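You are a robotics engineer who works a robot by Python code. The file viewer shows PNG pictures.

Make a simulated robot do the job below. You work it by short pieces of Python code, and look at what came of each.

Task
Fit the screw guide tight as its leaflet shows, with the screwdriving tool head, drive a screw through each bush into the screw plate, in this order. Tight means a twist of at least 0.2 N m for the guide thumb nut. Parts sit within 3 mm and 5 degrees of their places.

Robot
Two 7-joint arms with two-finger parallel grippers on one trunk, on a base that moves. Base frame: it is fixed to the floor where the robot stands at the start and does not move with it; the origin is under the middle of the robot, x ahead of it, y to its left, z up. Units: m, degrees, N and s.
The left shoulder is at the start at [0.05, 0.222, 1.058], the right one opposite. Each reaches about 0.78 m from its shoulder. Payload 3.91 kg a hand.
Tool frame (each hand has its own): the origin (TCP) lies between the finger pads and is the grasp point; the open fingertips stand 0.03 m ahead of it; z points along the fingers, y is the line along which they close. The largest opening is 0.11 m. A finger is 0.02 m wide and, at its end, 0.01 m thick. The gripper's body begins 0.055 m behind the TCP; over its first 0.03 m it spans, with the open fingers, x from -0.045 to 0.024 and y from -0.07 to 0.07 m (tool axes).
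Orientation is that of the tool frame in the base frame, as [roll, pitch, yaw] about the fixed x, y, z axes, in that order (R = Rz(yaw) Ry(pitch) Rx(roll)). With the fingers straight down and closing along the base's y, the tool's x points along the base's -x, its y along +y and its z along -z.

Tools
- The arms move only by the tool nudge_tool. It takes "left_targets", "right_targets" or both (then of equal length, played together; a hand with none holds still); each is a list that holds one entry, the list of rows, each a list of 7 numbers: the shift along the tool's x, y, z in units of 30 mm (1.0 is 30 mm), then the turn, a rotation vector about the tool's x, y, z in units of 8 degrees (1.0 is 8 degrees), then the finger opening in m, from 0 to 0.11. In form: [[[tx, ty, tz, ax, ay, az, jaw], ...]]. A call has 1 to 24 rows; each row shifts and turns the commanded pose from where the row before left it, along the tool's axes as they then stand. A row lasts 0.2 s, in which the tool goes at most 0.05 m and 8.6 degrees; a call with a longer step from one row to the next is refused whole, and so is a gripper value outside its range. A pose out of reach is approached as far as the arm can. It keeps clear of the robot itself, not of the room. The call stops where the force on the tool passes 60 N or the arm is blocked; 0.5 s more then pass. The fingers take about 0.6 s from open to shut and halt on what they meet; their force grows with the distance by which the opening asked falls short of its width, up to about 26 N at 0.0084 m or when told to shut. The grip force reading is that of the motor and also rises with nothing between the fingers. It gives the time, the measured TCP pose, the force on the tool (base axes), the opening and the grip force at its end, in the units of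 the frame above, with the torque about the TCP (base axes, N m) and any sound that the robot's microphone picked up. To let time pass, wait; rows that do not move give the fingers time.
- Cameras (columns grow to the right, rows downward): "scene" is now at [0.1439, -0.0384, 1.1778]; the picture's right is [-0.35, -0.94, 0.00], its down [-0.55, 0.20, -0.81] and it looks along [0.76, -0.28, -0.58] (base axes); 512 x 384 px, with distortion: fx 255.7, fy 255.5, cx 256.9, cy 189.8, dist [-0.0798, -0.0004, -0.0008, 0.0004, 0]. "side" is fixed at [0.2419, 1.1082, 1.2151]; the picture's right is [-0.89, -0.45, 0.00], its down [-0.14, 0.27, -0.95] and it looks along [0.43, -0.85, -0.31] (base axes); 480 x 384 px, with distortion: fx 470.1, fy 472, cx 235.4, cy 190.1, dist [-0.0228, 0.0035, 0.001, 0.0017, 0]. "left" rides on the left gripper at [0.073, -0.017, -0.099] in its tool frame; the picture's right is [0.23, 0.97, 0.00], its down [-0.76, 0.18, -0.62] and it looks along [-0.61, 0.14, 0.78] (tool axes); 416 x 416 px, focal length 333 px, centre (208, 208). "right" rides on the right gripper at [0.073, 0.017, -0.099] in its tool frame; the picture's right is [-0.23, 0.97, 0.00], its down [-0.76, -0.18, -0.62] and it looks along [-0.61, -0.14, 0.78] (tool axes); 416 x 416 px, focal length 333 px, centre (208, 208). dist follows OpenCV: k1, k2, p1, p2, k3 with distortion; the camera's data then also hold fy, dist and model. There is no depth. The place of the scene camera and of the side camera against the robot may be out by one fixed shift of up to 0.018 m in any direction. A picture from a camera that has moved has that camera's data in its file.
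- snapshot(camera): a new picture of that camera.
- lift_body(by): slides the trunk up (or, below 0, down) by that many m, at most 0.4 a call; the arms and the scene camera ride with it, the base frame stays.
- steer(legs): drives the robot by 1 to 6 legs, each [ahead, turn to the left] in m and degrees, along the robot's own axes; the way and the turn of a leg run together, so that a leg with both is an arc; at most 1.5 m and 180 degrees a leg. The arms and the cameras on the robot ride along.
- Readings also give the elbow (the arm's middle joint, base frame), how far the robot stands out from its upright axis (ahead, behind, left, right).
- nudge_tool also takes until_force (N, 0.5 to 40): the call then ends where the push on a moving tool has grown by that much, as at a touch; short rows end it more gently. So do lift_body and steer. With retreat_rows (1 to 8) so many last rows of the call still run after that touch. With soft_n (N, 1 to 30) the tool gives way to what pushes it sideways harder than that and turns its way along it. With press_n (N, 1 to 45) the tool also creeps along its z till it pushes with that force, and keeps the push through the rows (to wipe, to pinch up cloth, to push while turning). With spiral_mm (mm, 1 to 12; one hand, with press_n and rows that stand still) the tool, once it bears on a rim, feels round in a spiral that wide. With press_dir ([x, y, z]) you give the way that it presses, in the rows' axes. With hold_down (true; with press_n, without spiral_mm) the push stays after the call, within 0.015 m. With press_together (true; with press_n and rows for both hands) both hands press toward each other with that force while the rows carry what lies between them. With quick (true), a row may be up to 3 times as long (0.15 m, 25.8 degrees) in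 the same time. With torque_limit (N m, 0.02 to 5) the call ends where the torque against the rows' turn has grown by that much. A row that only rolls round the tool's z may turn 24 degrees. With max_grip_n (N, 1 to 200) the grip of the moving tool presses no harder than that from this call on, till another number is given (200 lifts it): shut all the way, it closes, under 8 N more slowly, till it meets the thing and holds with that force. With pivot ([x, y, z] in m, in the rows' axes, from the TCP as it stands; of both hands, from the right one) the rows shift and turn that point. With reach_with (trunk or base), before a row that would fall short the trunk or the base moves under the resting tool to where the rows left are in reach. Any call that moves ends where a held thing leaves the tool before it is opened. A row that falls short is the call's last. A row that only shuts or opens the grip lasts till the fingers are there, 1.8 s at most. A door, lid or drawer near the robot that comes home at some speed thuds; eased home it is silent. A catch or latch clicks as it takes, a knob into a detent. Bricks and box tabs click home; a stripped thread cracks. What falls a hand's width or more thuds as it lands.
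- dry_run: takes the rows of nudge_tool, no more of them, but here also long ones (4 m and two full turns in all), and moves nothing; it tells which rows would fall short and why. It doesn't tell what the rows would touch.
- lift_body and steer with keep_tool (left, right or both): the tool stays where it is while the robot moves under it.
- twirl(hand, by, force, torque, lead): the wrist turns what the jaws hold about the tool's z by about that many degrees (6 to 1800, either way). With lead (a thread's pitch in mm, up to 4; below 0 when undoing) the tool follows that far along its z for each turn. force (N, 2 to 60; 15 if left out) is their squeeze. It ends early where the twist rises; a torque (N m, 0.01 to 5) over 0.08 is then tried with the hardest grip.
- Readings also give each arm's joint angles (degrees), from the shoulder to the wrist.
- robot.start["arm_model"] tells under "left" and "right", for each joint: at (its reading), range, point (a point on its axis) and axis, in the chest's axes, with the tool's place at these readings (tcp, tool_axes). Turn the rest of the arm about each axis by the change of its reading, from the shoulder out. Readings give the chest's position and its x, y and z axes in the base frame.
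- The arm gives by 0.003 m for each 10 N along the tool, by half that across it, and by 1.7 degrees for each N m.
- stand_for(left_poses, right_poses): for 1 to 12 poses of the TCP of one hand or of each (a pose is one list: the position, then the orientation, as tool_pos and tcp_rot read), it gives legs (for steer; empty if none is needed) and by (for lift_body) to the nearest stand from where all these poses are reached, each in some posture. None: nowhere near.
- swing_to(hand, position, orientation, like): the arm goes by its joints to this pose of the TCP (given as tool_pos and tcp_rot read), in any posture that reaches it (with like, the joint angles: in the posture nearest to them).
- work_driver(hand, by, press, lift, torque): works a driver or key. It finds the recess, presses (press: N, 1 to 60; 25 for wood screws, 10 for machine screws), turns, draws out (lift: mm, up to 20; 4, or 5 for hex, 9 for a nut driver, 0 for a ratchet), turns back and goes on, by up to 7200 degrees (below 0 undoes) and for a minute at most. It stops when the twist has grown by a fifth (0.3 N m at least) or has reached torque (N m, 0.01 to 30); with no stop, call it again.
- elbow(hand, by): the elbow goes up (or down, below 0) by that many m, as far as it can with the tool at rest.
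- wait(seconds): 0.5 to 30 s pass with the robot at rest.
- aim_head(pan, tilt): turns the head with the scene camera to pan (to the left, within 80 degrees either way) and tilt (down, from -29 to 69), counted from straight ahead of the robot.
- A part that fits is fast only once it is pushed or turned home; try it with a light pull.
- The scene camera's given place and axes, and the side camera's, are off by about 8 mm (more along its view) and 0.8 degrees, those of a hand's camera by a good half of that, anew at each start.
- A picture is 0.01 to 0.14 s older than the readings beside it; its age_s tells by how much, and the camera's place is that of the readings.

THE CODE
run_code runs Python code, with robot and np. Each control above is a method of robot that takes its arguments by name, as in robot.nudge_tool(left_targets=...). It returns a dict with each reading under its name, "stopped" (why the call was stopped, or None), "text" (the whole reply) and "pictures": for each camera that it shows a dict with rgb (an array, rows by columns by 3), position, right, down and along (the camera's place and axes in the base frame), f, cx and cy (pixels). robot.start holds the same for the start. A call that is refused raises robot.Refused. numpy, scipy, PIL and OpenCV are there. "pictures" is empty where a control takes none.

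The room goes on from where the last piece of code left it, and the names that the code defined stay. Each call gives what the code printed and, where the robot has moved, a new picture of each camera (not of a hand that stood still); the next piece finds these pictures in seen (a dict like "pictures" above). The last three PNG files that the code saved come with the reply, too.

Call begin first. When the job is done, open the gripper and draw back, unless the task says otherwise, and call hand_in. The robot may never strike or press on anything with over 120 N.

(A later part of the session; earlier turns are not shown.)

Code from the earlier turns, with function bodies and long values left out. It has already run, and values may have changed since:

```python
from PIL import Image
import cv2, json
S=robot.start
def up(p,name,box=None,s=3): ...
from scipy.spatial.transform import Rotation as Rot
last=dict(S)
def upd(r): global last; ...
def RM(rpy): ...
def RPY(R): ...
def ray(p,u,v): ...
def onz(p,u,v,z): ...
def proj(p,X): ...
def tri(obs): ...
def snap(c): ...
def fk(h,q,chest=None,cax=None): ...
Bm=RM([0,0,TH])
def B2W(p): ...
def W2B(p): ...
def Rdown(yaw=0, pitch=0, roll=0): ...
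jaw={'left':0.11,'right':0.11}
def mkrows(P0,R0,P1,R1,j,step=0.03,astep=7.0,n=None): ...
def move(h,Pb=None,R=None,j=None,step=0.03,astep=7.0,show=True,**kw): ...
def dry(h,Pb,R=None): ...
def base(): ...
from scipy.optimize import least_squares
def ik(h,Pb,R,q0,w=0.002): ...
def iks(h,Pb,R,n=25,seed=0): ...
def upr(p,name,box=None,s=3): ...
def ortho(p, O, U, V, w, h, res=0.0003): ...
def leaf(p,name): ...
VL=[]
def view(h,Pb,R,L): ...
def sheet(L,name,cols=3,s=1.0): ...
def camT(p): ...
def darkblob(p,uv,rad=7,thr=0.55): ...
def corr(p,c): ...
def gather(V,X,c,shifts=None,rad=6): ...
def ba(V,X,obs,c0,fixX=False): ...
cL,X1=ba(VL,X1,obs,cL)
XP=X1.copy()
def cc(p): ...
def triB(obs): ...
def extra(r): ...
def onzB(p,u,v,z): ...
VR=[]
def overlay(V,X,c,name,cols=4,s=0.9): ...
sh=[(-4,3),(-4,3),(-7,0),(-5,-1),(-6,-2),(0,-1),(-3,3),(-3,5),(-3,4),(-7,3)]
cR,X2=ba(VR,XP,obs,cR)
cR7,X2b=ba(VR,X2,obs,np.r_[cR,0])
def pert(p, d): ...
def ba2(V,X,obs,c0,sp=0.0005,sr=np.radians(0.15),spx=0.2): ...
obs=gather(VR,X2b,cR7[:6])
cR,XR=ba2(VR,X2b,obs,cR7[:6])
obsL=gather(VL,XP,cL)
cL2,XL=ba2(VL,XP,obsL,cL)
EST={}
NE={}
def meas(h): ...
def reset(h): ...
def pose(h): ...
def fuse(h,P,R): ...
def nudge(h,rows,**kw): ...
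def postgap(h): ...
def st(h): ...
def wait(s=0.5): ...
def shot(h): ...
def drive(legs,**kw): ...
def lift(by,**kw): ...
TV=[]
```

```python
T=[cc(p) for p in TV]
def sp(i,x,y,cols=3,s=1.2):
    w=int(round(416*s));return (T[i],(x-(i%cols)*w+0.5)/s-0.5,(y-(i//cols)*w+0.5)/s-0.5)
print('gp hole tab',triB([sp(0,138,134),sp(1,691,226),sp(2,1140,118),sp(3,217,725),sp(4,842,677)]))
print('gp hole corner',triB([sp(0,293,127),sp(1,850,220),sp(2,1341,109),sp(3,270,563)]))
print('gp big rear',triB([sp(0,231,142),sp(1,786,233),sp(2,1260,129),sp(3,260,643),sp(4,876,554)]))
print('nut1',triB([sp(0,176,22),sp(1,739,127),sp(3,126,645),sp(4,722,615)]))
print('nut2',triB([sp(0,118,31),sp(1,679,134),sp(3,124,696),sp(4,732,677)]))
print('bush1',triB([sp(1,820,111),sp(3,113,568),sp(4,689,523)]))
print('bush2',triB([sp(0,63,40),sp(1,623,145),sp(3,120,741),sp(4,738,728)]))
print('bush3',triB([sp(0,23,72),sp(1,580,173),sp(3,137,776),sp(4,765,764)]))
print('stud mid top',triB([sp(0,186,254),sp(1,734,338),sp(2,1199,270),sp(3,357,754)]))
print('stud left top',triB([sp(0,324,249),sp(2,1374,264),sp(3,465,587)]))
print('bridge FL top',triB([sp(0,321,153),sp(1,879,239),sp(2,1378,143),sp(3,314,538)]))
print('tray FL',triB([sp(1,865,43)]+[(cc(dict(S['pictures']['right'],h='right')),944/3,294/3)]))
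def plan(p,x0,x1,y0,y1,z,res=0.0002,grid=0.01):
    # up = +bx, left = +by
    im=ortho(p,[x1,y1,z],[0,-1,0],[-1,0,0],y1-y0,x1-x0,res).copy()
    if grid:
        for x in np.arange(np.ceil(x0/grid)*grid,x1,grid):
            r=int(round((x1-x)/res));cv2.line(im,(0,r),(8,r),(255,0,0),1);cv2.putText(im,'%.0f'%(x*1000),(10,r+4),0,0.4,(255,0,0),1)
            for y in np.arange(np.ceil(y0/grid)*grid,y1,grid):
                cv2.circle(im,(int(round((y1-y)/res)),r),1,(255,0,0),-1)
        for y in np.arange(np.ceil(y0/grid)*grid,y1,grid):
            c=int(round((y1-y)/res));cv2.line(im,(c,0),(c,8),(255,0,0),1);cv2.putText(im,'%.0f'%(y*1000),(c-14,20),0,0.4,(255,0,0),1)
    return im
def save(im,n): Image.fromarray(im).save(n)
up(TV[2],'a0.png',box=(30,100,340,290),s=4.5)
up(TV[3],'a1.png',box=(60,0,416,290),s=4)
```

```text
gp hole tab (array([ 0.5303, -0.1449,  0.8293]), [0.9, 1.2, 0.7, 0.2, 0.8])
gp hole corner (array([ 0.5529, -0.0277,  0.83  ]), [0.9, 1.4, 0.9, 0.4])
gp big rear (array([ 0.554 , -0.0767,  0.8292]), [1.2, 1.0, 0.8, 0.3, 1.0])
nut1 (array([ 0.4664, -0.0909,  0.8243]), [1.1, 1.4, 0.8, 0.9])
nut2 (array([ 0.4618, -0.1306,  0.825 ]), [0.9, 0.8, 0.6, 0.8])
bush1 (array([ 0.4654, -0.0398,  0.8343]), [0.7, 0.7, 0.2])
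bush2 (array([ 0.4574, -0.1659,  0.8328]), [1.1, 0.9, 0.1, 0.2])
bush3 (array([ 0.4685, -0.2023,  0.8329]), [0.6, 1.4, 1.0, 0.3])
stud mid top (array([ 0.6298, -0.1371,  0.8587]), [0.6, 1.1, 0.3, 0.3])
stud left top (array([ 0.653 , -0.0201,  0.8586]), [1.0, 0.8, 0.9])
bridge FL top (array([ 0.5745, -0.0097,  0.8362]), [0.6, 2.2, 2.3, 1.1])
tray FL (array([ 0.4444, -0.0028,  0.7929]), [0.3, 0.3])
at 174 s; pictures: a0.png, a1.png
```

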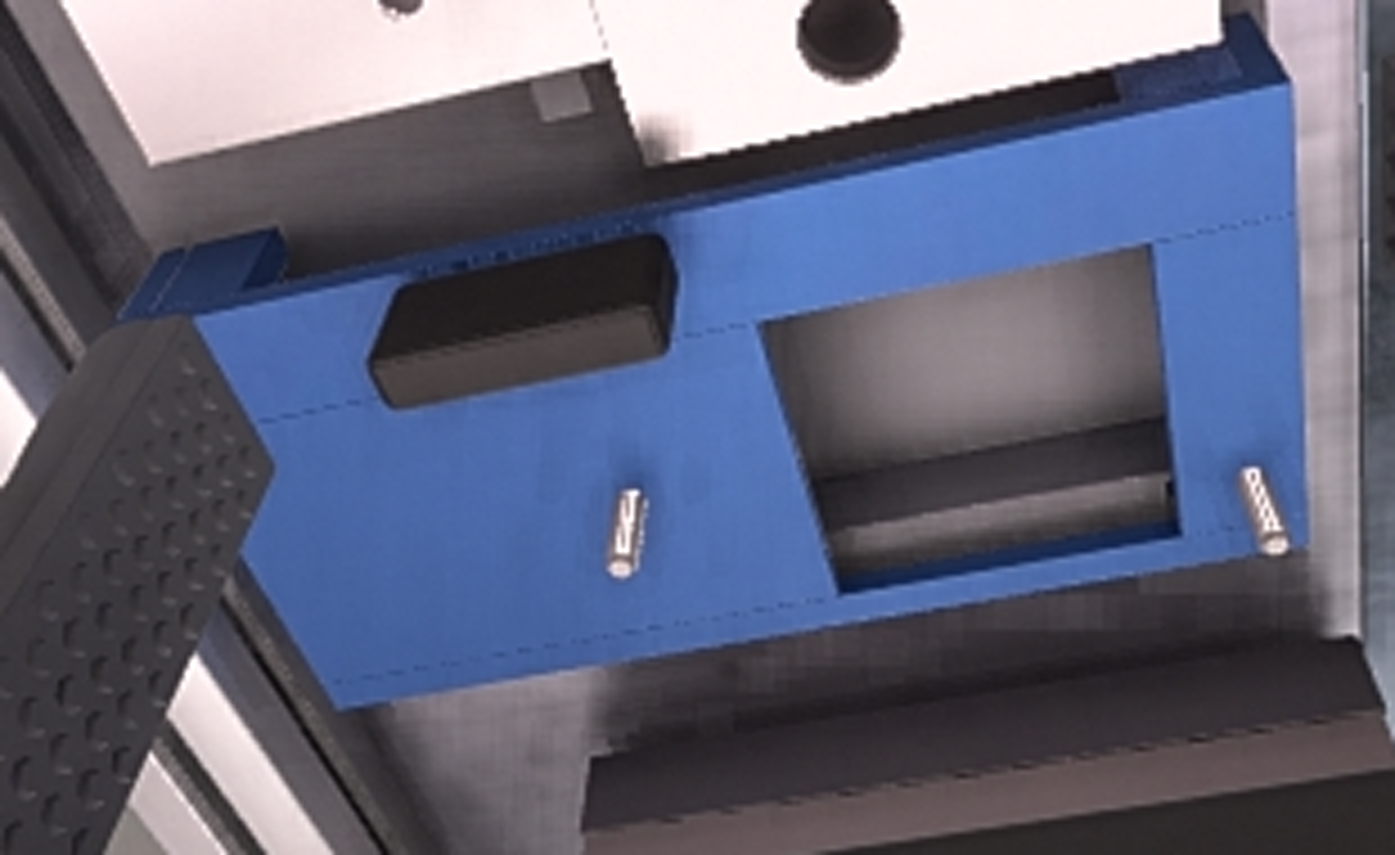

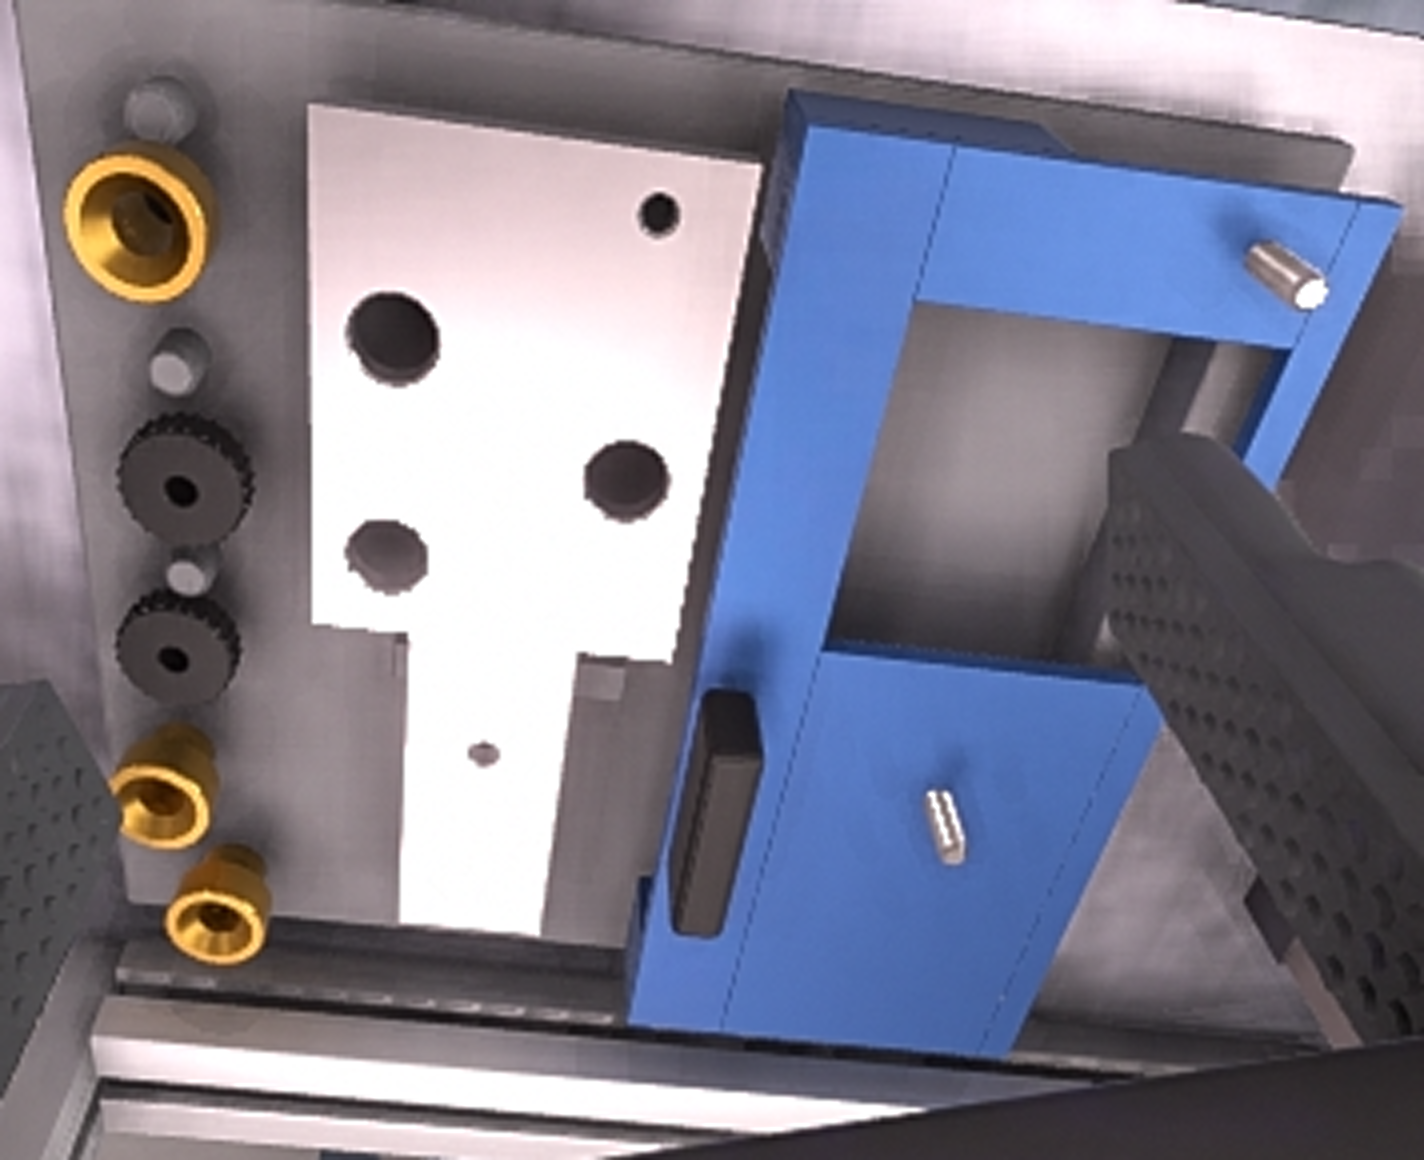

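```python
def zp(i,x,y,box,s): return (T[i],box[0]+(x+0.5)/s-0.5,box[1]+(y+0.5)/s-0.5)
A=lambda x,y: zp(2,x,y,(30,100),4.5)
Bq=lambda x,y: zp(3,x,y,(60,0),4)
for n,a,b in [('FL top',(1290,82),(807,126)),('BL top',(1309,543),(1404,205)),('win FL',(1153,243),(916,301)),('win BL',(1182,534),(1291,348)),('win FR',(757,321),(820,651)),('win BR',(838,595),(1144,686)),('FL foot',(1248,13),(789,90)),('stud L top',(1275,543),(1311,292)),('stud M top',(620,568),(953,856)),('handle top FL',(655,302),(708,758)),('handle top BL',(670,352),(763,763)),('handle top FR',(368,362),(672,934)),('handle top BR',(391,409),(720,938)),('BR top',(337,711),(1010,1058))]:
    print(n,triB([A(*a),Bq(*b)]))
save(plan(T[2],0.56,0.69,-0.235,0.005,0.8365,res=0.00018),'a0.png')
save(plan(cc(VR[0]),0.575,0.705,0.21,0.45,0.891,res=0.00018),'a1.png')
up(VR[1],'a2.png',box=(0,0,350,170),s=4)
```

```text
FL top (array([ 0.5733, -0.0092,  0.8407]), [0.2, 0.2])
BL top (array([ 0.6724, -0.0094,  0.8401]), [0.3, 0.3])
win FL (array([ 0.5972, -0.0332,  0.8408]), [0.4, 0.4])
win BL (array([ 0.6644, -0.0337,  0.8398]), [0.3, 0.3])
win FR (array([ 0.5962, -0.1025,  0.8409]), [0.3, 0.3])
win BR (array([ 0.6648, -0.1035,  0.8393]), [0.4, 0.4])
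FL foot (array([ 0.5736, -0.009 ,  0.811 ]), [0.3, 0.3])
stud L top (array([ 0.6532, -0.0198,  0.8591]), [0.3, 0.3])
stud M top (array([ 0.6297, -0.1367,  0.8602]), [0.1, 0.1])
handle top FL (array([ 0.573 , -0.112 ,  0.8683]), [0.6, 0.6])
handle top BL (array([ 0.5839, -0.1131,  0.8662]), [0.9, 0.9])
handle top FR (array([ 0.5738, -0.1603,  0.8659]), [0.2, 0.2])
handle top BR (array([ 0.5843, -0.1613,  0.8644]), [0.5, 0.5])
BR top (array([ 0.673 , -0.2184,  0.8383]), [0.2, 0.2])
at 174 s; pictures: a0.png, a1.png, a2.png
```

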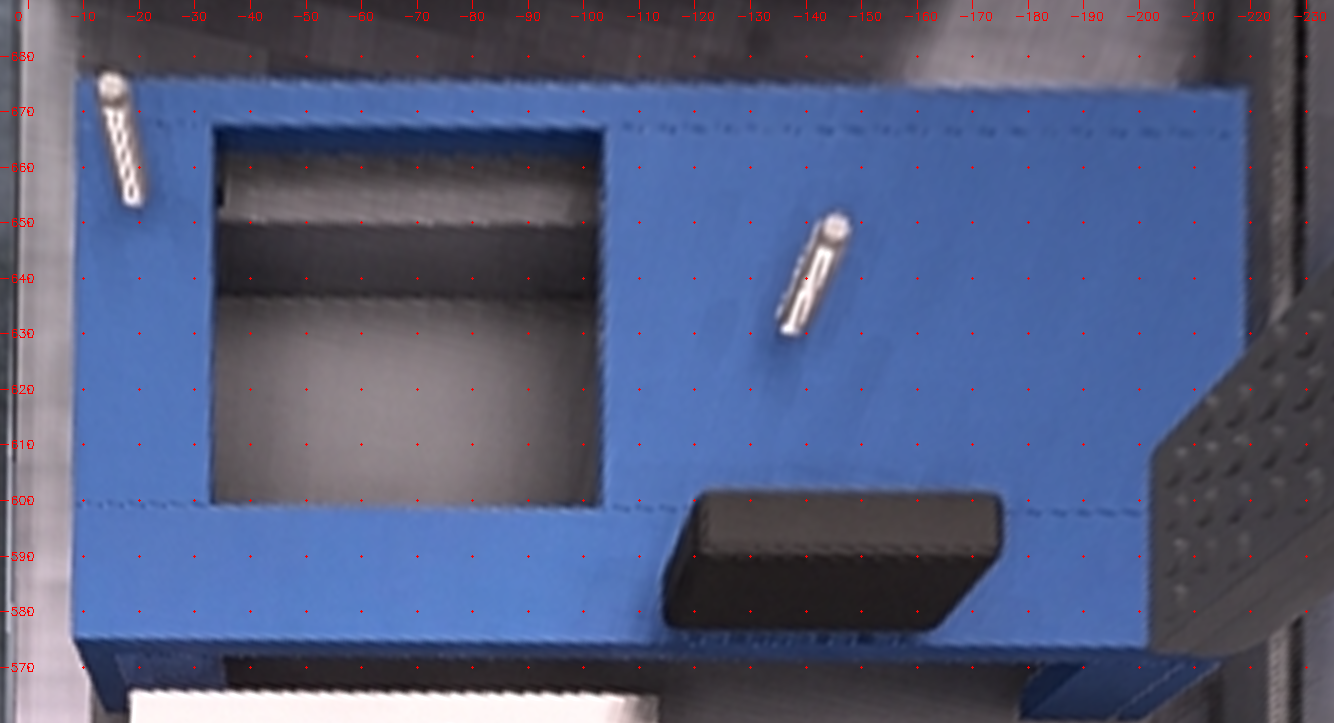

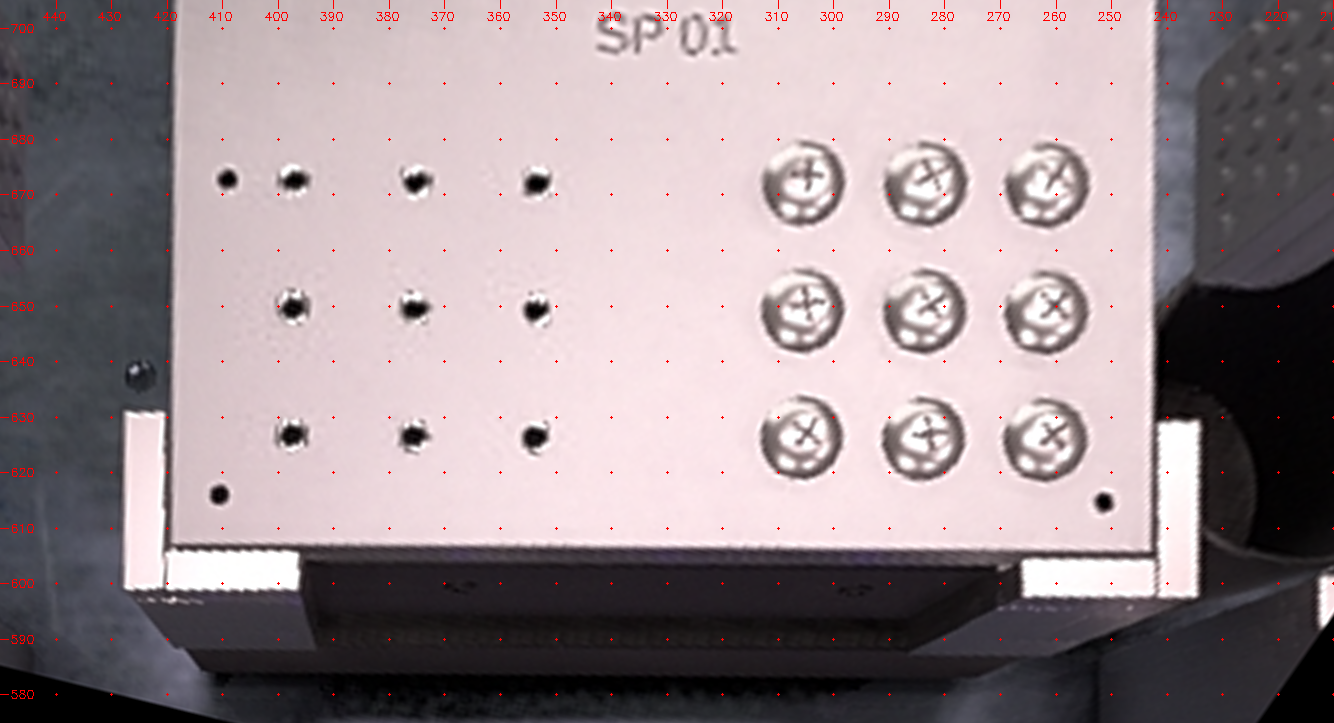

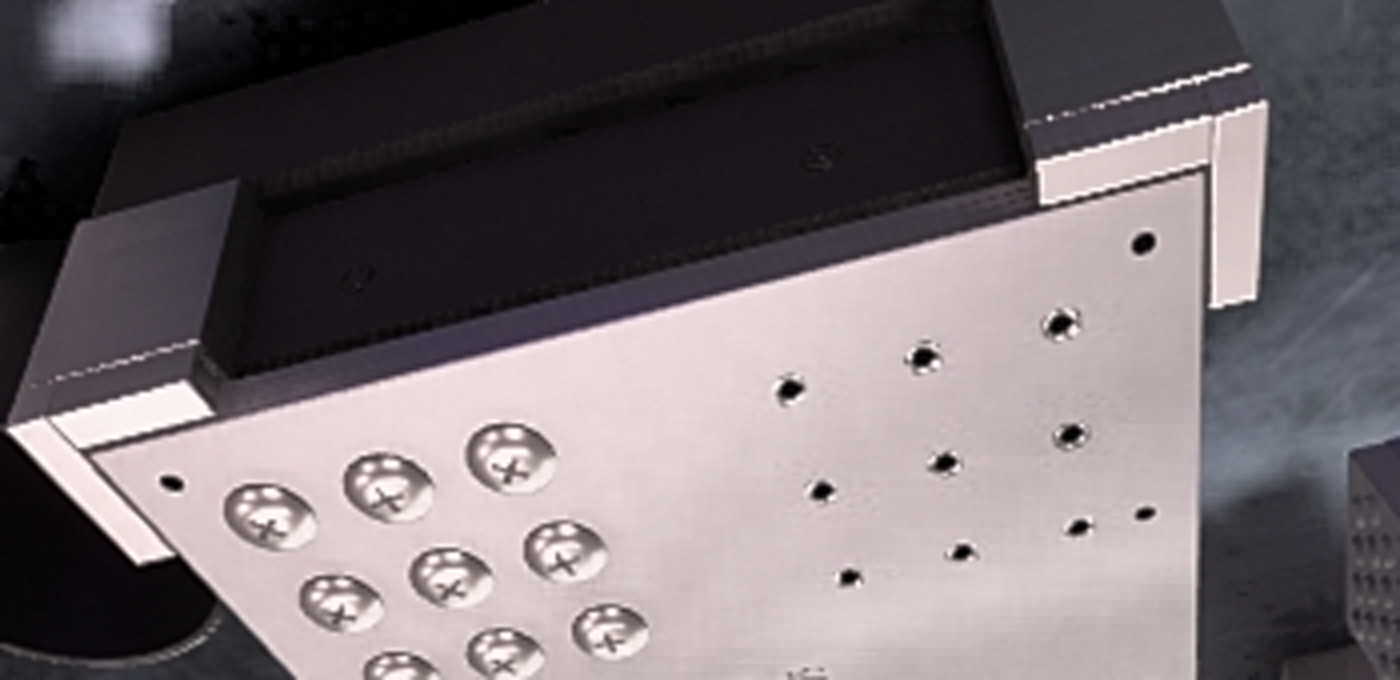

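```python
Y0=-0.45
move('right',[0.5785,-0.135,0.96],Rdown(-90+Y0,0),j=0.04)
move('right',[0.5785,-0.135,0.915],Rdown(-90+Y0,0),step=0.015)
wait();p=shot('right');G1=p
def mark(p,pts,name,box=None,s=3,cal=True):
    q=cc(p) if cal else p
    im=p['rgb'];box=box or (0,0,im.shape[1],im.shape[0])
    im=cv2.resize(np.ascontiguousarray(im[box[1]:box[3],box[0]:box[2]]),None,fx=s,fy=s,interpolation=cv2.INTER_CUBIC)
    for X in pts:
        u,v=proj(q,B2W(X));x=int(round((u-box[0]+0.5)*s-0.5));y=int(round((v-box[1]+0.5)*s-0.5))
        cv2.drawMarker(im,(x,y),(0,255,0),cv2.MARKER_CROSS,9,1)
    if name: save(im,name)
    return im
def tips(p,w):
    return [W2B(p['P']+p['R']@np.array([x,y*w/2,0.03])) for x in (-0.01,0.01) for y in (-1,1)]
mark(p,tips(p,last['right_grip_width'])+[[0.573,-0.112,0.867],[0.584,-0.112,0.867],[0.573,-0.161,0.867],[0.584,-0.161,0.867],[0.6297,-0.1367,0.8602]],'a0.png',box=(40,60,376,320),s=4)
```

```text
right B [ 0.5787 -0.1348  0.96  ] meas-est [0.6 0.7 0.1] z [-0.001 -0.001 -1.   ] yaw -90.42 F [ 0.5 -0.8  0.2] M [0.02 0.04 0.01] w 0.0393 gf 0.0 q [97, 101, -102, 64, 90, -84, 78] gap 0.141 stop None
right B [ 0.5784 -0.1355  0.9153] meas-est [-0.3 -2.   1.1] z [-0.    -0.001 -1.   ] yaw -90.42 F [0.  1.1 0.5] M [-0.04  0.03  0.01] w 0.0393 gf 0.1 q [94, 99, -111, 62, 96, -74, 77] gap 0.143 stop None
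   > left_mean force: [0.09, 0.48, 0.45]
   > right_mean force: [0.02, -0.01, 0.16]
at 177 s; pictures: scene, right, side, a0.png
```

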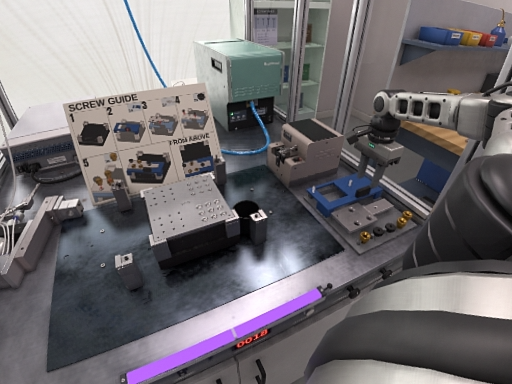

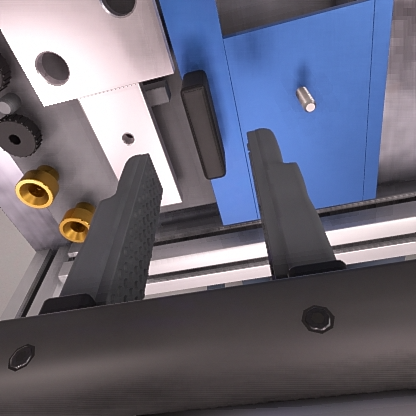

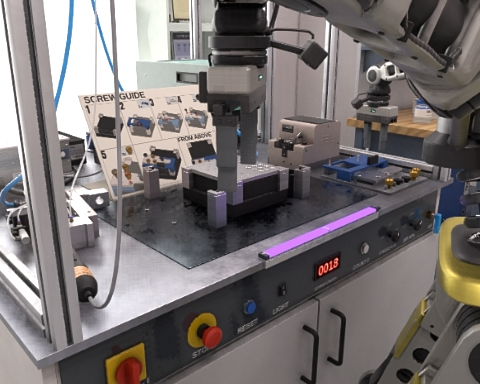

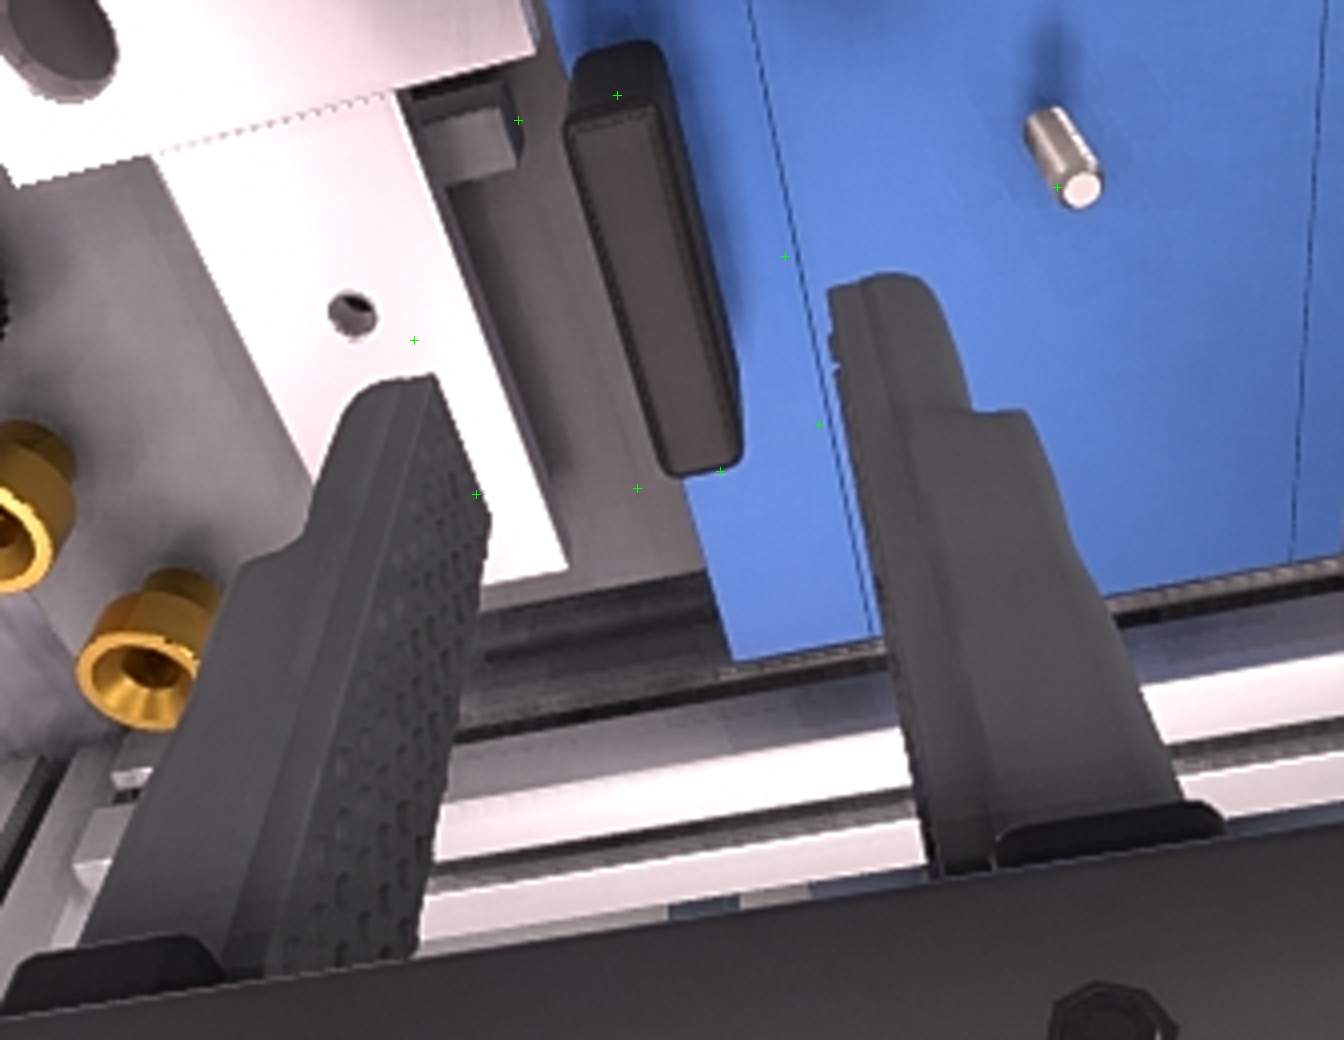

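```python
Pm,Rm=meas('right');print(W2B(Pm),RPY(Bm.T@Rm))
q=dict(G1,P=Pm,R=Rm);print(camT(q)[0],Rot.from_matrix(camT(q)[1]).as_rotvec(degrees=True))
print(camT(G1)[0],Rot.from_matrix(camT(G1)[1]).as_rotvec(degrees=True))
for p in TV: print(camT(p)[0],Rot.from_matrix(camT(p)[1]).as_rotvec(degrees=True))
for i in range(3):
    r=wait();Pm,Rm=meas('right');p=shot('right');q=dict(p,P=Pm,R=Rm);print(W2B(Pm),camT(q)[0],Rot.from_matrix(camT(q)[1]).as_rotvec(degrees=True),last['right_grip_width'])
q=dict(S['pictures']['right'],P=np.array(S['right_tool_pos']),R=RM(S['right_tcp_rot']));print('start',camT(q)[0],Rot.from_matrix(camT(q)[1]).as_rotvec(degrees=True))
q=dict(S['pictures']['left'],P=np.array(S['left_tool_pos']),R=RM(S['left_tcp_rot']));print('startL',camT(q)[0],Rot.from_matrix(camT(q)[1]).as_rotvec(degrees=True))
```

```text
[ 0.5779 -0.1375  0.9168] [-179.9     0.4    89.68]
[ 0.0728  0.02   -0.0989] [-27.4139 -34.5681  98.7749]
[ 0.0714  0.0195 -0.1   ] [-27.6655 -34.8293  98.5994]
[ 0.0721  0.0161 -0.1003] [-27.2913 -34.6769  98.6572]
[ 0.0708  0.0152 -0.102 ] [-27.3392 -34.6039  98.7336]
[ 0.0727  0.0163 -0.1014] [-27.3707 -34.5837  98.712 ]
[ 0.0709  0.0181 -0.1002] [-27.2599 -34.8646  98.3253]
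[ 0.0723  0.019  -0.1004] [-27.7615 -34.7394  98.5567]
   > left_mean force: [0.04, -0.05, 0.0]
   > right_mean force: [0.04, -0.25, 0.38]
[ 0.5779 -0.1375  0.9169] [ 0.0728  0.02   -0.0989] [-27.4108 -34.5605  98.7849] 0.0393
   > left_mean force: [-0.36, -0.11, -0.36]
   > right_mean force: [-0.12, 0.14, -0.13]
[ 0.5779 -0.1375  0.9169] [ 0.0728  0.02   -0.0989] [-27.4093 -34.5638  98.7869] 0.0393
   > left_mean force: [-0.19, 0.24, 0.07]
   > right_mean force: [-0.29, -0.08, 0.17]
[ 0.5779 -0.1375  0.9169] [ 0.0728  0.02   -0.0989] [-27.4084 -34.5667  98.784 ] 0.0393
start [ 0.0744  0.0151 -0.0992] [-27.3922 -34.55    98.7675]
startL [ 0.071  -0.0171 -0.0995] [-32.5491 -25.778   73.8099]
at 178 s; pictures: scene, side
```

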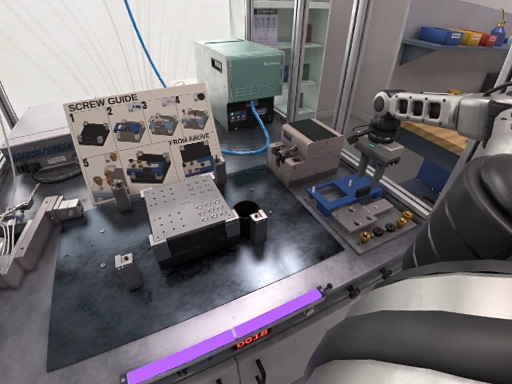

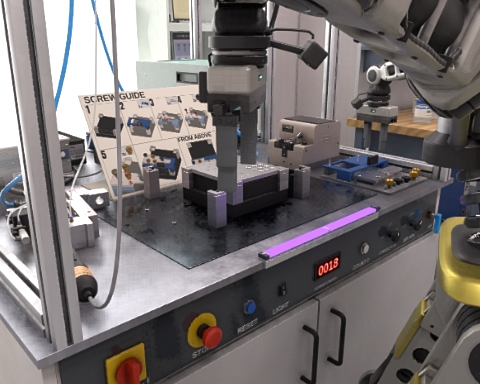

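```python
def extra(r):
    keys=set(S.keys())|{'stops so far','left_mean force','right_mean force'}
    for l in r['text'].split('\n'):
        if l.split(':')[0] not in keys and 'joints allow a turn' not in l: print('   >',l)
def shot(h):
    r=robot.snapshot(camera=h); p=dict(r['pictures'][h]); P,R=pose(h); p['P']=P;p['R']=R;p['h']=h
    p['Pm'],p['Rm']=meas(h);p['q']=list(last[h+'_joint angles']);p['Pf'],p['Rf'],_=fk(h,p['q']);p['w']=last[h+'_grip_width'];return p
def view(h,Pb,R,L,show=False,**kw):
    P0,R0=pose(h)
    d=robot.dry_run(**{h+'_targets':[mkrows(P0,R0,B2W(Pb),R,jaw[h],n=12)]})
    if 'every row is in reach' not in d['text']:
        print('skip',Pb,d['text'][:300]);return None
    move(h,Pb,R,show=False,**kw);wait();p=shot(h);L.append(p)
    if show: st(h)
    return p
move('right',[0.56,-0.12,1.03],Rdown(-90,0),j=0.11)
move('right',[0.58,0.25,1.03],Rdown(-90,0))
V2=[]
for Pb,R in [([0.66,0.38,1.0],Rdown(-90,0)),([0.65,0.375,0.95],Rdown(-90,0)),([0.65,0.42,1.0],Rdown(-90,15)),([0.64,0.38,0.96],Rdown(-45,0)),([0.63,0.37,0.95],Rdown(0,0)),([0.61,0.37,1.03],Rdown(0,0)),([0.60,0.37,0.99],Rdown(0,20)),([0.66,0.38,0.98],Rdown(0,-15)),([0.64,0.36,0.96],Rdown(45,0)),([0.65,0.37,0.95],Rdown(90,0)),([0.66,0.36,1.0],Rdown(135,0)),([0.66,0.37,0.96],Rdown(175,0)),([0.64,0.36,1.0],Rdown(80,0))]:
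    view('right',Pb,R,V2)
for p in V2: print((W2B(p['Pm']-p['P'])*1000).round(1),(W2B(p['Pf']-p['P'])*1000).round(1),(W2B(p['position']-p['R']@np.array([.073,.017,-.099])-p['P'])*1000).round(1),W2B(Rot.from_matrix(p['Rm']@p['R'].T).as_rotvec(degrees=True)).round(2),W2B(Rot.from_matrix(p['Rf']@p['R'].T).as_rotvec(degrees=True)).round(2))
overlay(V2,XR,cR,'a0.png',cols=4,s=0.9)
```

```text
right B [ 0.5599 -0.1202  1.0304] meas-est [-0.2 -0.8  1.8] z [-0. -0. -1.] yaw -90.06 F [ 0.5 -0.2  0.4] M [-0.03  0.01 -0.04] w 0.1097 gf 0.0 q [100, 105, -90, 73, 84, -98, 82] gap 0.141 stop None
right B [0.5797 0.2501 1.0301] meas-est [-1.4  0.4  0.4] z [-0. -0. -1.] yaw -90.06 F [-0.8  0.2  0. ] M [ 0.04 -0.02  0.  ] w 0.1097 gf 0.0 q [97, 75, -92, 110, 93, -93, 150] gap 0.25 stop None
[ 0.7  0.2 -1. ] [0.2 1.  0.5] [-0.1 -0.1  1. ] [-0.08 -0.1  -0.08] [-0.07  0.01 -0.2 ]
[-1.2  0.1 -0.1] [0.3 0.4 0.4] [ 0.1 -0.2  0.2] [-0.16 -0.08  0.3 ] [-0.08 -0.03  0.16]
[-0.6 -0.   0.4] [ 0.4 -0.2 -0.3] [-1.1 -0.4  0.2] [0.18 0.1  0.2 ] [0.14 0.06 0.17]
[-0.3 -0.5  0.5] [1.  1.1 1.5] [ 0.3 -0.6  0.9] [ 0.03 -0.11 -0.14] [-0.03 -0.09 -0.11]
[0.4 0.  1. ] [-0.9 -0.3 -0.2] [ 0.4 -0.   0.8] [-0.1  -0.16 -0.2 ] [-0.1   0.01 -0.18]
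[0.4 0.3 0.8] [ 0.2  0.9 -0.6] [ 0.7 -0.4  2.4] [-0.1  -0.16 -0.18] [-0.05 -0.02 -0.16]
[0.1 0.3 0.4] [ 0.3  0.6 -0.7] [ 0.4 -0.7  1.9] [ 0.06  0.2  -0.04] [ 0.1   0.13 -0.18]
[ 0.5  0.6 -0.5] [-1.1  0.2 -0.2] [-0.3 -0.8  0.3] [-0.17 -0.04  0.11] [-0.17 -0.02  0.07]
[-0.4  0.9 -0.4] [-0.9  1.2 -0.6] [ 0.8 -0.7  1.3] [ 0.04  0.04 -0.16] [0.01 0.16 0.05]
[0.3 1.1 0.8] [ 0.  -0.  -0.7] [ 0.3 -1.   0.7] [-0.16  0.1  -0.08] [-0.19  0.01  0.03]
[ 0.4  0.4 -0.1] [-0.7  1.5 -0.5] [-0.4 -2.2 -0.2] [-0.01 -0.1  -0.06] [ 0.03 -0.18 -0.02]
[-1.  -0.  -0.6] [ 0.1  0.5 -0.2] [-0.7 -0.8  0.9] [-0.17 -0.07 -0.12] [ 0.01  0.12 -0.06]
[-0.8  0.6  0.7] [-0.4 -0.1 -0. ] [ 0.5 -1.5  2.9] [ 0.08  0.25 -0.06] [ 0.05  0.23 -0.12]
at 211 s; pictures: scene, right, side, a0.png
```

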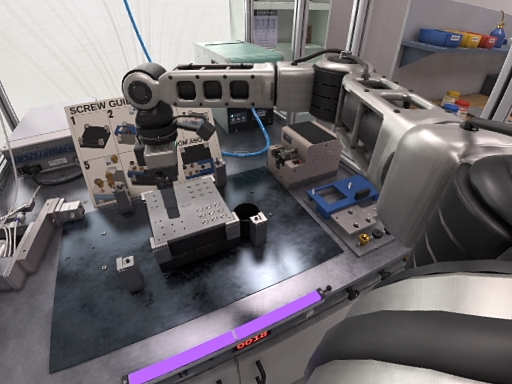

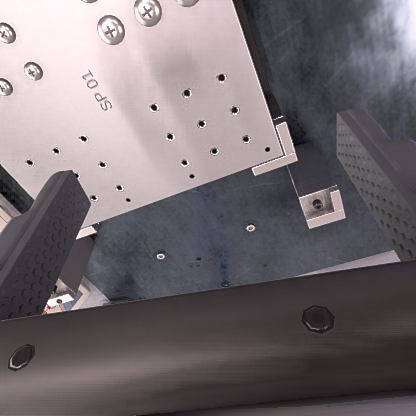

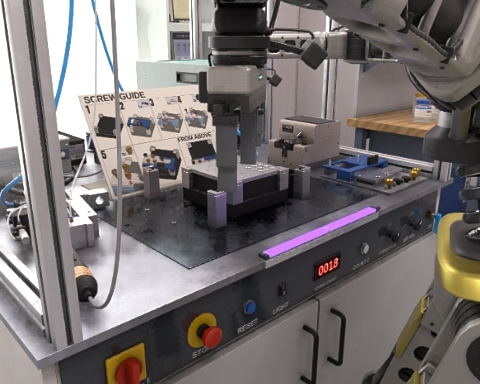

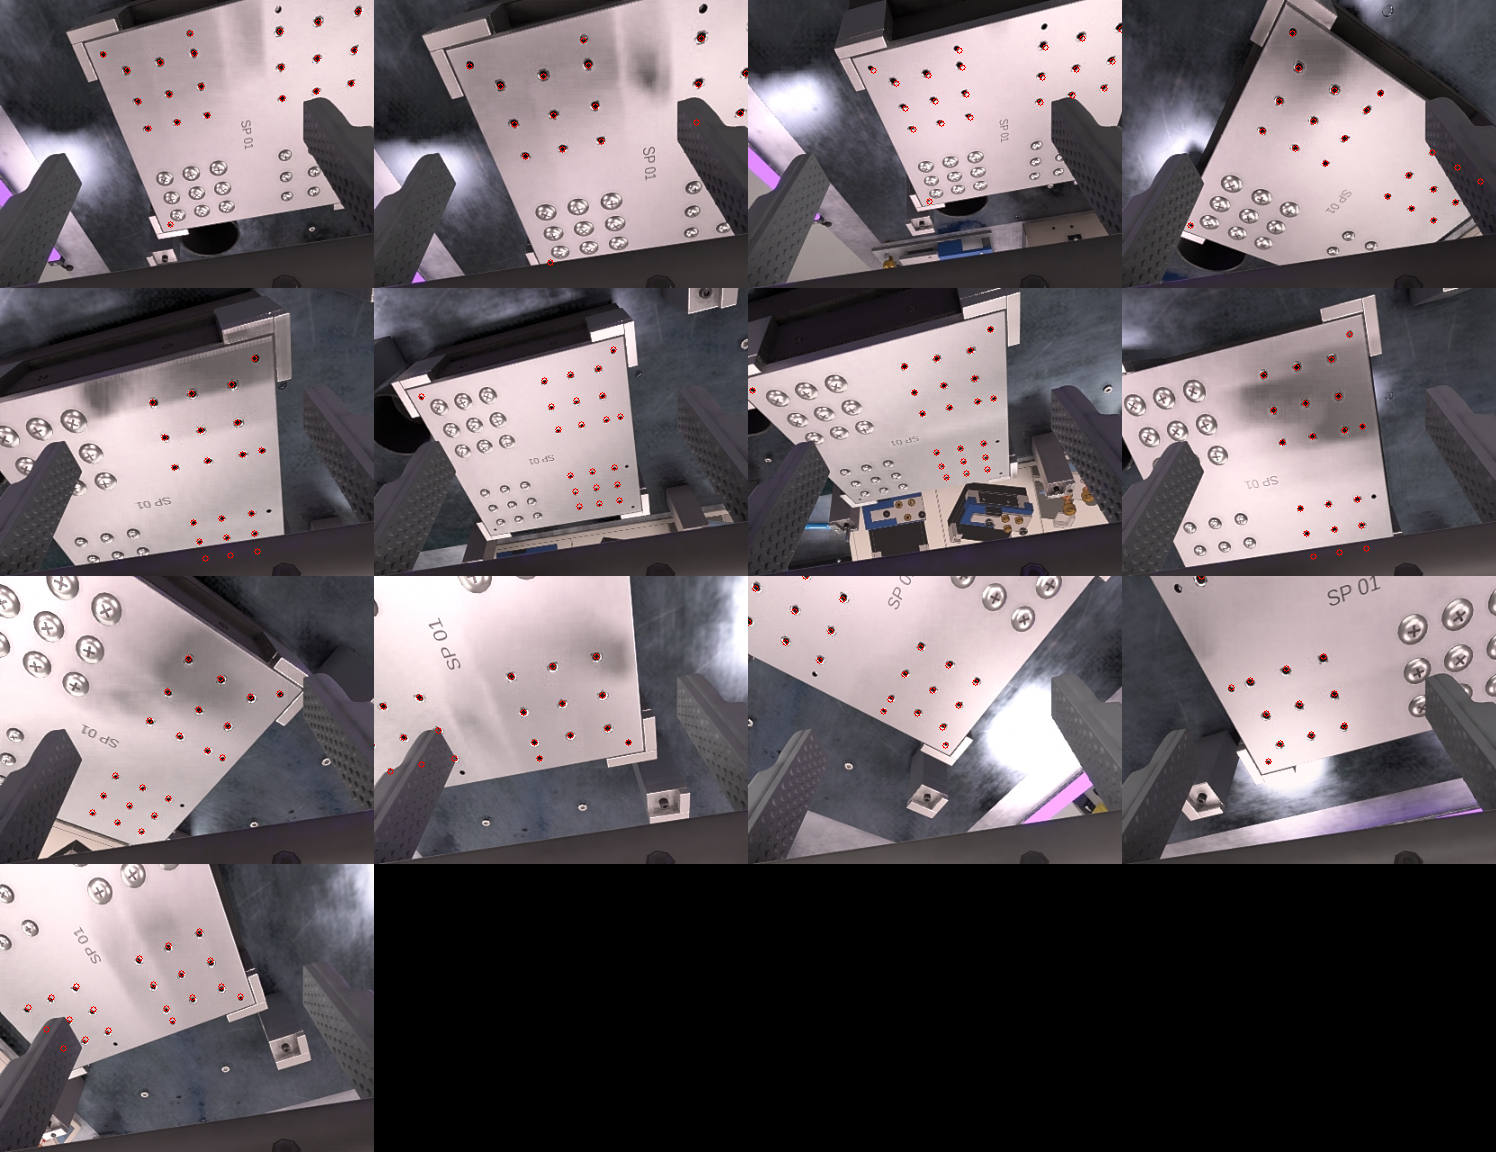

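```python
def mkcam(p,P,R,m):
    q=dict(p);C=R@Rot.from_rotvec(m[3:]).as_matrix();q['position']=P+R@m[:3];q['right'],q['down'],q['along']=C[:,0],C[:,1],C[:,2];return q
NOM={'right':np.r_[.073,.017,-.099,np.radians([-27.40,-34.56,98.78])],'left':np.r_[.073,-.017,-.099,np.radians([-32.53,-25.78,73.82])]}
def c2m(h,c):
    C=Rot.from_rotvec(NOM[h][3:]).as_matrix()
    return np.r_[NOM[h][:3]+C@c[:3],Rot.from_matrix(C@Rot.from_rotvec(c[3:]).as_matrix()).as_rotvec()]
def pnp(q,X,ob):
    K=np.array([o[0] for o in ob]);Bv=np.array([o[1] for o in ob])
    s=least_squares(lambda c:(proj(corr(q,c),X[K])-Bv).ravel(),np.zeros(6),loss='soft_l1',f_scale=0.3,x_scale=0.001)
    return corr(q,s.x),np.sqrt(np.mean(s.fun**2))
def ba3(V,X,obs,m0,key,sp=0.0004,sr=np.radians(0.12),spx=0.12,verbose=True):
    nv=len(V);nx=X.size
    I=np.array([o[0] for o in obs]);K=np.array([o[1] for o in obs]);Bv=np.array([o[2] for o in obs])
    PR=[key(p) for p in V]
    def f(x):
        m=x[:6];XX=x[6:6+nx].reshape(-1,3);D=x[6+nx:].reshape(-1,6)
        UV=np.array([proj(mkcam(p,PR[i][0]+D[i,:3],Rot.from_rotvec(D[i,3:]).as_matrix()@PR[i][1],m),XX) for i,p in enumerate(V)])
        return np.r_[((UV[I,K]-Bv)/spx).ravel(),(D[:,:3]/sp).ravel(),(D[:,3:]/sr).ravel(),(XX-X).ravel()/0.02]
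    s=least_squares(f,np.r_[m0,X.ravel(),np.zeros(6*nv)],loss='soft_l1',f_scale=2,x_scale=0.001)
    D=s.x[6+nx:].reshape(-1,6);cov=np.linalg.inv(s.jac.T@s.jac);sd=np.sqrt(np.diag(cov))
    print('rms px %.3f'%np.sqrt(np.mean((s.fun[:2*len(obs)]*spx)**2)),'pose rms',(D[:,:3].std(0)*1000).round(2),np.degrees(D[:,3:].std(0)).round(2))
    XX=s.x[6:6+nx].reshape(-1,3)
    print('  m',s.x[:3]*1000,np.degrees(s.x[3:6]),'sd',(sd[:3]*1000).round(2),np.degrees(sd[3:6]).round(2),'X',W2B(XX[4]))
    return s.x[:6],XX
obs2=gather(V2,XR,cR,rad=7)
m0=c2m('right',cR);print(m0[:3]*1000,np.degrees(m0[3:]))
res={}
for n,key in [('est',lambda p:(p['P'],p['R'])),('meas',lambda p:(p['Pm'],p['Rm'])),('fk',lambda p:(p['Pf'],p['Rf'])),('pic',lambda p:(p['position']-p['Rm']@NOM['right'][:3],p['Rm']))]:
    print(n);res[n]=ba3(V2,XR,obs2,m0,key)
def fing(m,w,zt=0.03):
    q=mkcam(V2[0],np.zeros(3),np.eye(3),m)
    return proj(q,np.array([[x,y*w/2,zt] for y in (-1,1) for x in (0.01,-0.01)]))
print('seen open',(np.array([(216,511),(272,613),(1013,340),(1012,468)])+0.5)/3-0.5)
print(fing(res['est'][0],0.1099))
print('seen 39',np.array([40,60])+(np.array([(433,376),(491,520),(828,288)])+0.5)/4-0.5)
print(fing(res['est'][0],0.0393))
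```

```text
[ 69.4413  19.7144 -93.7195] [-27.1427 -34.5619  99.4196]
est
rms px 0.093 pose rms [0.15 0.27 0.25] [0.09 0.06 0.12]
  m [ 69.7659  19.2695 -93.4354] [-27.2897 -34.3717  98.9743] sd [0.43 0.51 1.24] [0.09 0.13 0.28] X [0.6485 0.377  0.8889]
meas
rms px 0.093 pose rms [0.54 0.45 0.59] [0.09 0.08 0.08]
  m [ 70.5096  19.3843 -93.2962] [-27.2595 -34.3824  98.8916] sd [0.46 0.55 1.32] [0.09 0.13 0.29] X [0.6482 0.3773 0.8884]
fk
rms px 0.092 pose rms [0.42 0.44 0.53] [0.09 0.06 0.04]
  m [ 69.2277  18.8184 -94.1303] [-27.3313 -34.365   98.8444] sd [0.47 0.52 1.36] [0.09 0.13 0.28] X [0.6484 0.3774 0.8906]
pic
rms px 0.093 pose rms [0.45 0.57 0.65] [0.08 0.09 0.08]
  m [ 70.3263  19.1488 -94.4521] [-27.296  -34.3437  98.759 ] sd [0.48 0.53 1.38] [0.09 0.13 0.29] X [0.6487 0.3761 0.8897]
seen open [[ 71.6667 170.    ]
 [ 90.3333 204.    ]
 [337.3333 113.    ]
 [337.     155.6667]]
[[ 71.8819 167.2393]
 [ 92.3087 203.0823]
 [333.8792 110.4283]
 [333.958  155.17  ]]
seen 39 [[147.875 153.625]
 [162.375 189.625]
 [246.625 131.625]]
[[149.6029 150.3864]
 [164.4699 188.7747]
 [243.0227 130.1295]
 [250.6732 171.683 ]]
at 211 s; pictures: none, as the robot has not moved
```

```python
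MNT={'right':res['est'][0],'left':c2m('left',cL2)};XR=res['est'][1]
def cc(p): return mkcam(p,p['P'],p['R'],MNT[p['h']])
T=[cc(p) for p in TV]
print(W2B(XR)[[0,2,6,8,9,11]])
for n,a,b in [('FL top',(1290,82),(807,126)),('BL top',(1309,543),(1404,205)),('win FL',(1153,243),(916,301)),('win BL',(1182,534),(1291,348)),('win FR',(757,321),(820,651)),('win BR',(838,595),(1144,686)),('FL foot',(1248,13),(789,90)),('stud L top',(1275,543),(1311,292)),('stud M top',(620,568),(953,856)),('BR top',(337,711),(1010,1058))]:
    print(n,triB([A(*a),Bq(*b)]))
print('gp hole tab',triB([sp(0,138,134),sp(1,691,226),sp(2,1140,118),sp(3,217,725),sp(4,842,677)]))
print('gp hole corner',triB([sp(0,293,127),sp(1,850,220),sp(2,1341,109),sp(3,270,563)]))
g=cc(G1);Gz=lambda x,y:(g,40+(x+.5)/4-.5,60+(y+.5)/4-.5)
print('stud M',triB([A(620,568),Bq(953,856),Gz(1081,188)]))
print('handle FL',triB([A(655,302),Bq(708,758),Gz(570,122)]),'BL',triB([A(670,352),Bq(763,763),Gz(655,102)]))
print('handle FR',triB([A(368,362),Bq(672,934),Gz(668,478)]),'BR',triB([A(391,409),Bq(720,938),Gz(743,462)]))
save(plan(g,0.56,0.6,-0.17,-0.10,0.867,res=0.0001,grid=0.005),'a0.png')
```

```text
[[0.6255 0.3551 0.889 ]
 [0.6255 0.3989 0.8889]
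 [0.6715 0.3551 0.889 ]
 [0.6715 0.3989 0.889 ]
 [0.6145 0.412  0.8895]
 [0.6142 0.2532 0.8906]]
FL top (array([ 0.5735, -0.0071,  0.8355]), [0.1, 0.1])
BL top (array([ 0.6742, -0.0067,  0.835 ]), [0.6, 0.6])
win FL (array([ 0.5978, -0.0312,  0.8359]), [0.4, 0.4])
win BL (array([ 0.6659, -0.0314,  0.8351]), [0.6, 0.6])
win FR (array([ 0.5967, -0.101 ,  0.8367]), [0.3, 0.3])
win BR (array([ 0.6659, -0.1017,  0.8354]), [0.7, 0.7])
FL foot (array([ 0.574 , -0.0067,  0.8051]), [0.2, 0.2])
stud L top (array([ 0.6544, -0.0174,  0.8546]), [0.5, 0.5])
stud M top (array([ 0.6302, -0.1351,  0.8569]), [0.2, 0.2])
BR top (array([ 0.6737, -0.2163,  0.8355]), [0.5, 0.5])
gp hole tab (array([ 0.53  , -0.1433,  0.8253]), [0.3, 0.2, 0.4, 0.3, 0.4])
gp hole corner (array([ 0.5529, -0.0252,  0.8244]), [0.5, 0.0, 0.3, 0.4])
stud M (array([ 0.6305, -0.1353,  0.8565]), [0.2, 0.2, 0.2])
handle FL (array([ 0.5746, -0.112 ,  0.8619]), [0.9, 1.1, 0.8]) BL (array([ 0.5847, -0.1122,  0.8616]), [0.9, 0.8, 0.3])
handle FR (array([ 0.5744, -0.1596,  0.8618]), [0.3, 0.3, 0.4]) BR (array([ 0.5847, -0.1601,  0.8611]), [0.4, 0.2, 0.2])
at 211 s; pictures: a0.png
```

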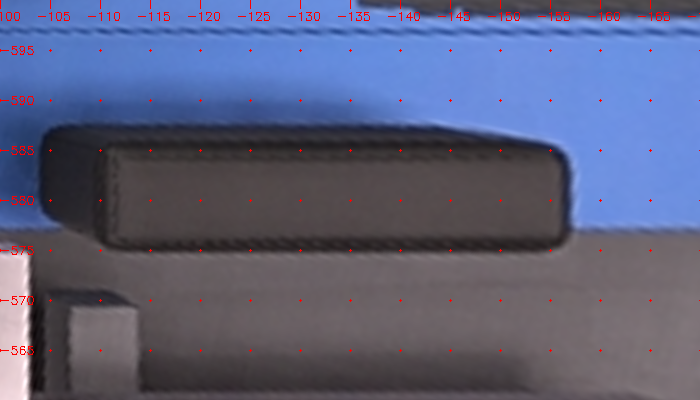

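```python
Y0=-0.1
move('right',[0.58,0.2,1.03],Rdown(-90+Y0,0),j=0.035,show=False)
move('right',[0.5796,-0.133,0.98],Rdown(-90+Y0,0),show=False)
move('right',[0.5796,-0.133,0.875],step=0.015)
r=move('right',[0.5796,-0.133,0.860],step=0.001,until_force=2.0)
print(r['text'])
```

```text
right B [ 0.5795 -0.1331  0.875 ] meas-est [-0.4 -0.5  0.2] z [ 0.     0.001 -1.   ] yaw -90.14 F [-0.2 -0.5 -0.6] M [-0.01 -0.    0.  ] w 0.035 gf 0.1 q [69, 94, -101, 59, 109, -64, 74] gap 0.147 stop None
   > stopped in row 10 (right hand): the force on the tool changed by as much as was asked; the commanded pose now lies on the row's line, as far along as the tool got
right B [ 0.5798 -0.1343  0.8696] meas-est [0. 0. 0.] z [ 0.002  0.002 -1.   ] yaw -90.22 F [0.1 0.3 0. ] M [-0.    0.01 -0.03] w 0.035 gf 0.1 q [68, 94, -102, 58, 110, -62, 74] gap 0.148 stop stopped in row 10 (right hand): the force on the tool changed by as much as was asked; the commanded pose now lies on the row's line, as far along as the tool got
t: 223.4
left_tool_pos: [0.4804, 0.6189, 1.0788]
left_tcp_rot: [180.0, 0.3, -165.5]
left_force: [0.2, -0.3, 0.3]
left_moment: [0.05, 0.0, -0.01]
left_grip_width: 0.1098
left_gripper_force: 0.0
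left_joint angles: [136.7, 70.0, -119.8, 138.0, -69.4, 89.0, -105.8]
left_elbow: [0.3175, 0.8626, 1.2671]
right_tool_pos: [0.495, -0.3304, 0.8696]
right_tcp_rot: [179.9, -0.1, 69.1]
right_force: [0.2, 0.2, 0.0]
right_moment: [0.0, 0.01, -0.03]
right_grip_width: 0.035
right_gripper_force: 0.1
right_joint angles: [68.7, 94.2, -102.4, 58.8, 110.5, -62.7, 74.3]
right_elbow: [0.2967, -0.1612, 1.1831]
right joints allow a turn about the tool's z of: [90.0, -240.0]
trunk travel left (down, up): [-0.43, 0.053]
robot x, y, heading: [0.2196, 0.3563, 4.0]
stands out: [0.33, 0.293, 0.561, 0.752]
chest position: [0.2149, 0.3548, 1.1874]
chest axes: [[0.9975, 0.0705, 0.0], [-0.0705, 0.9975, 0.0], [0.0, 0.0, 1.0]]
head pan, tilt: [-50.0, 38.1]
stops so far: 3
stopped in row 10 (right hand): the force on the tool changed by as much as was asked; the commanded pose now lies on the row's line, as far along as the tool got
at 223 s; pictures: scene, right, side
```

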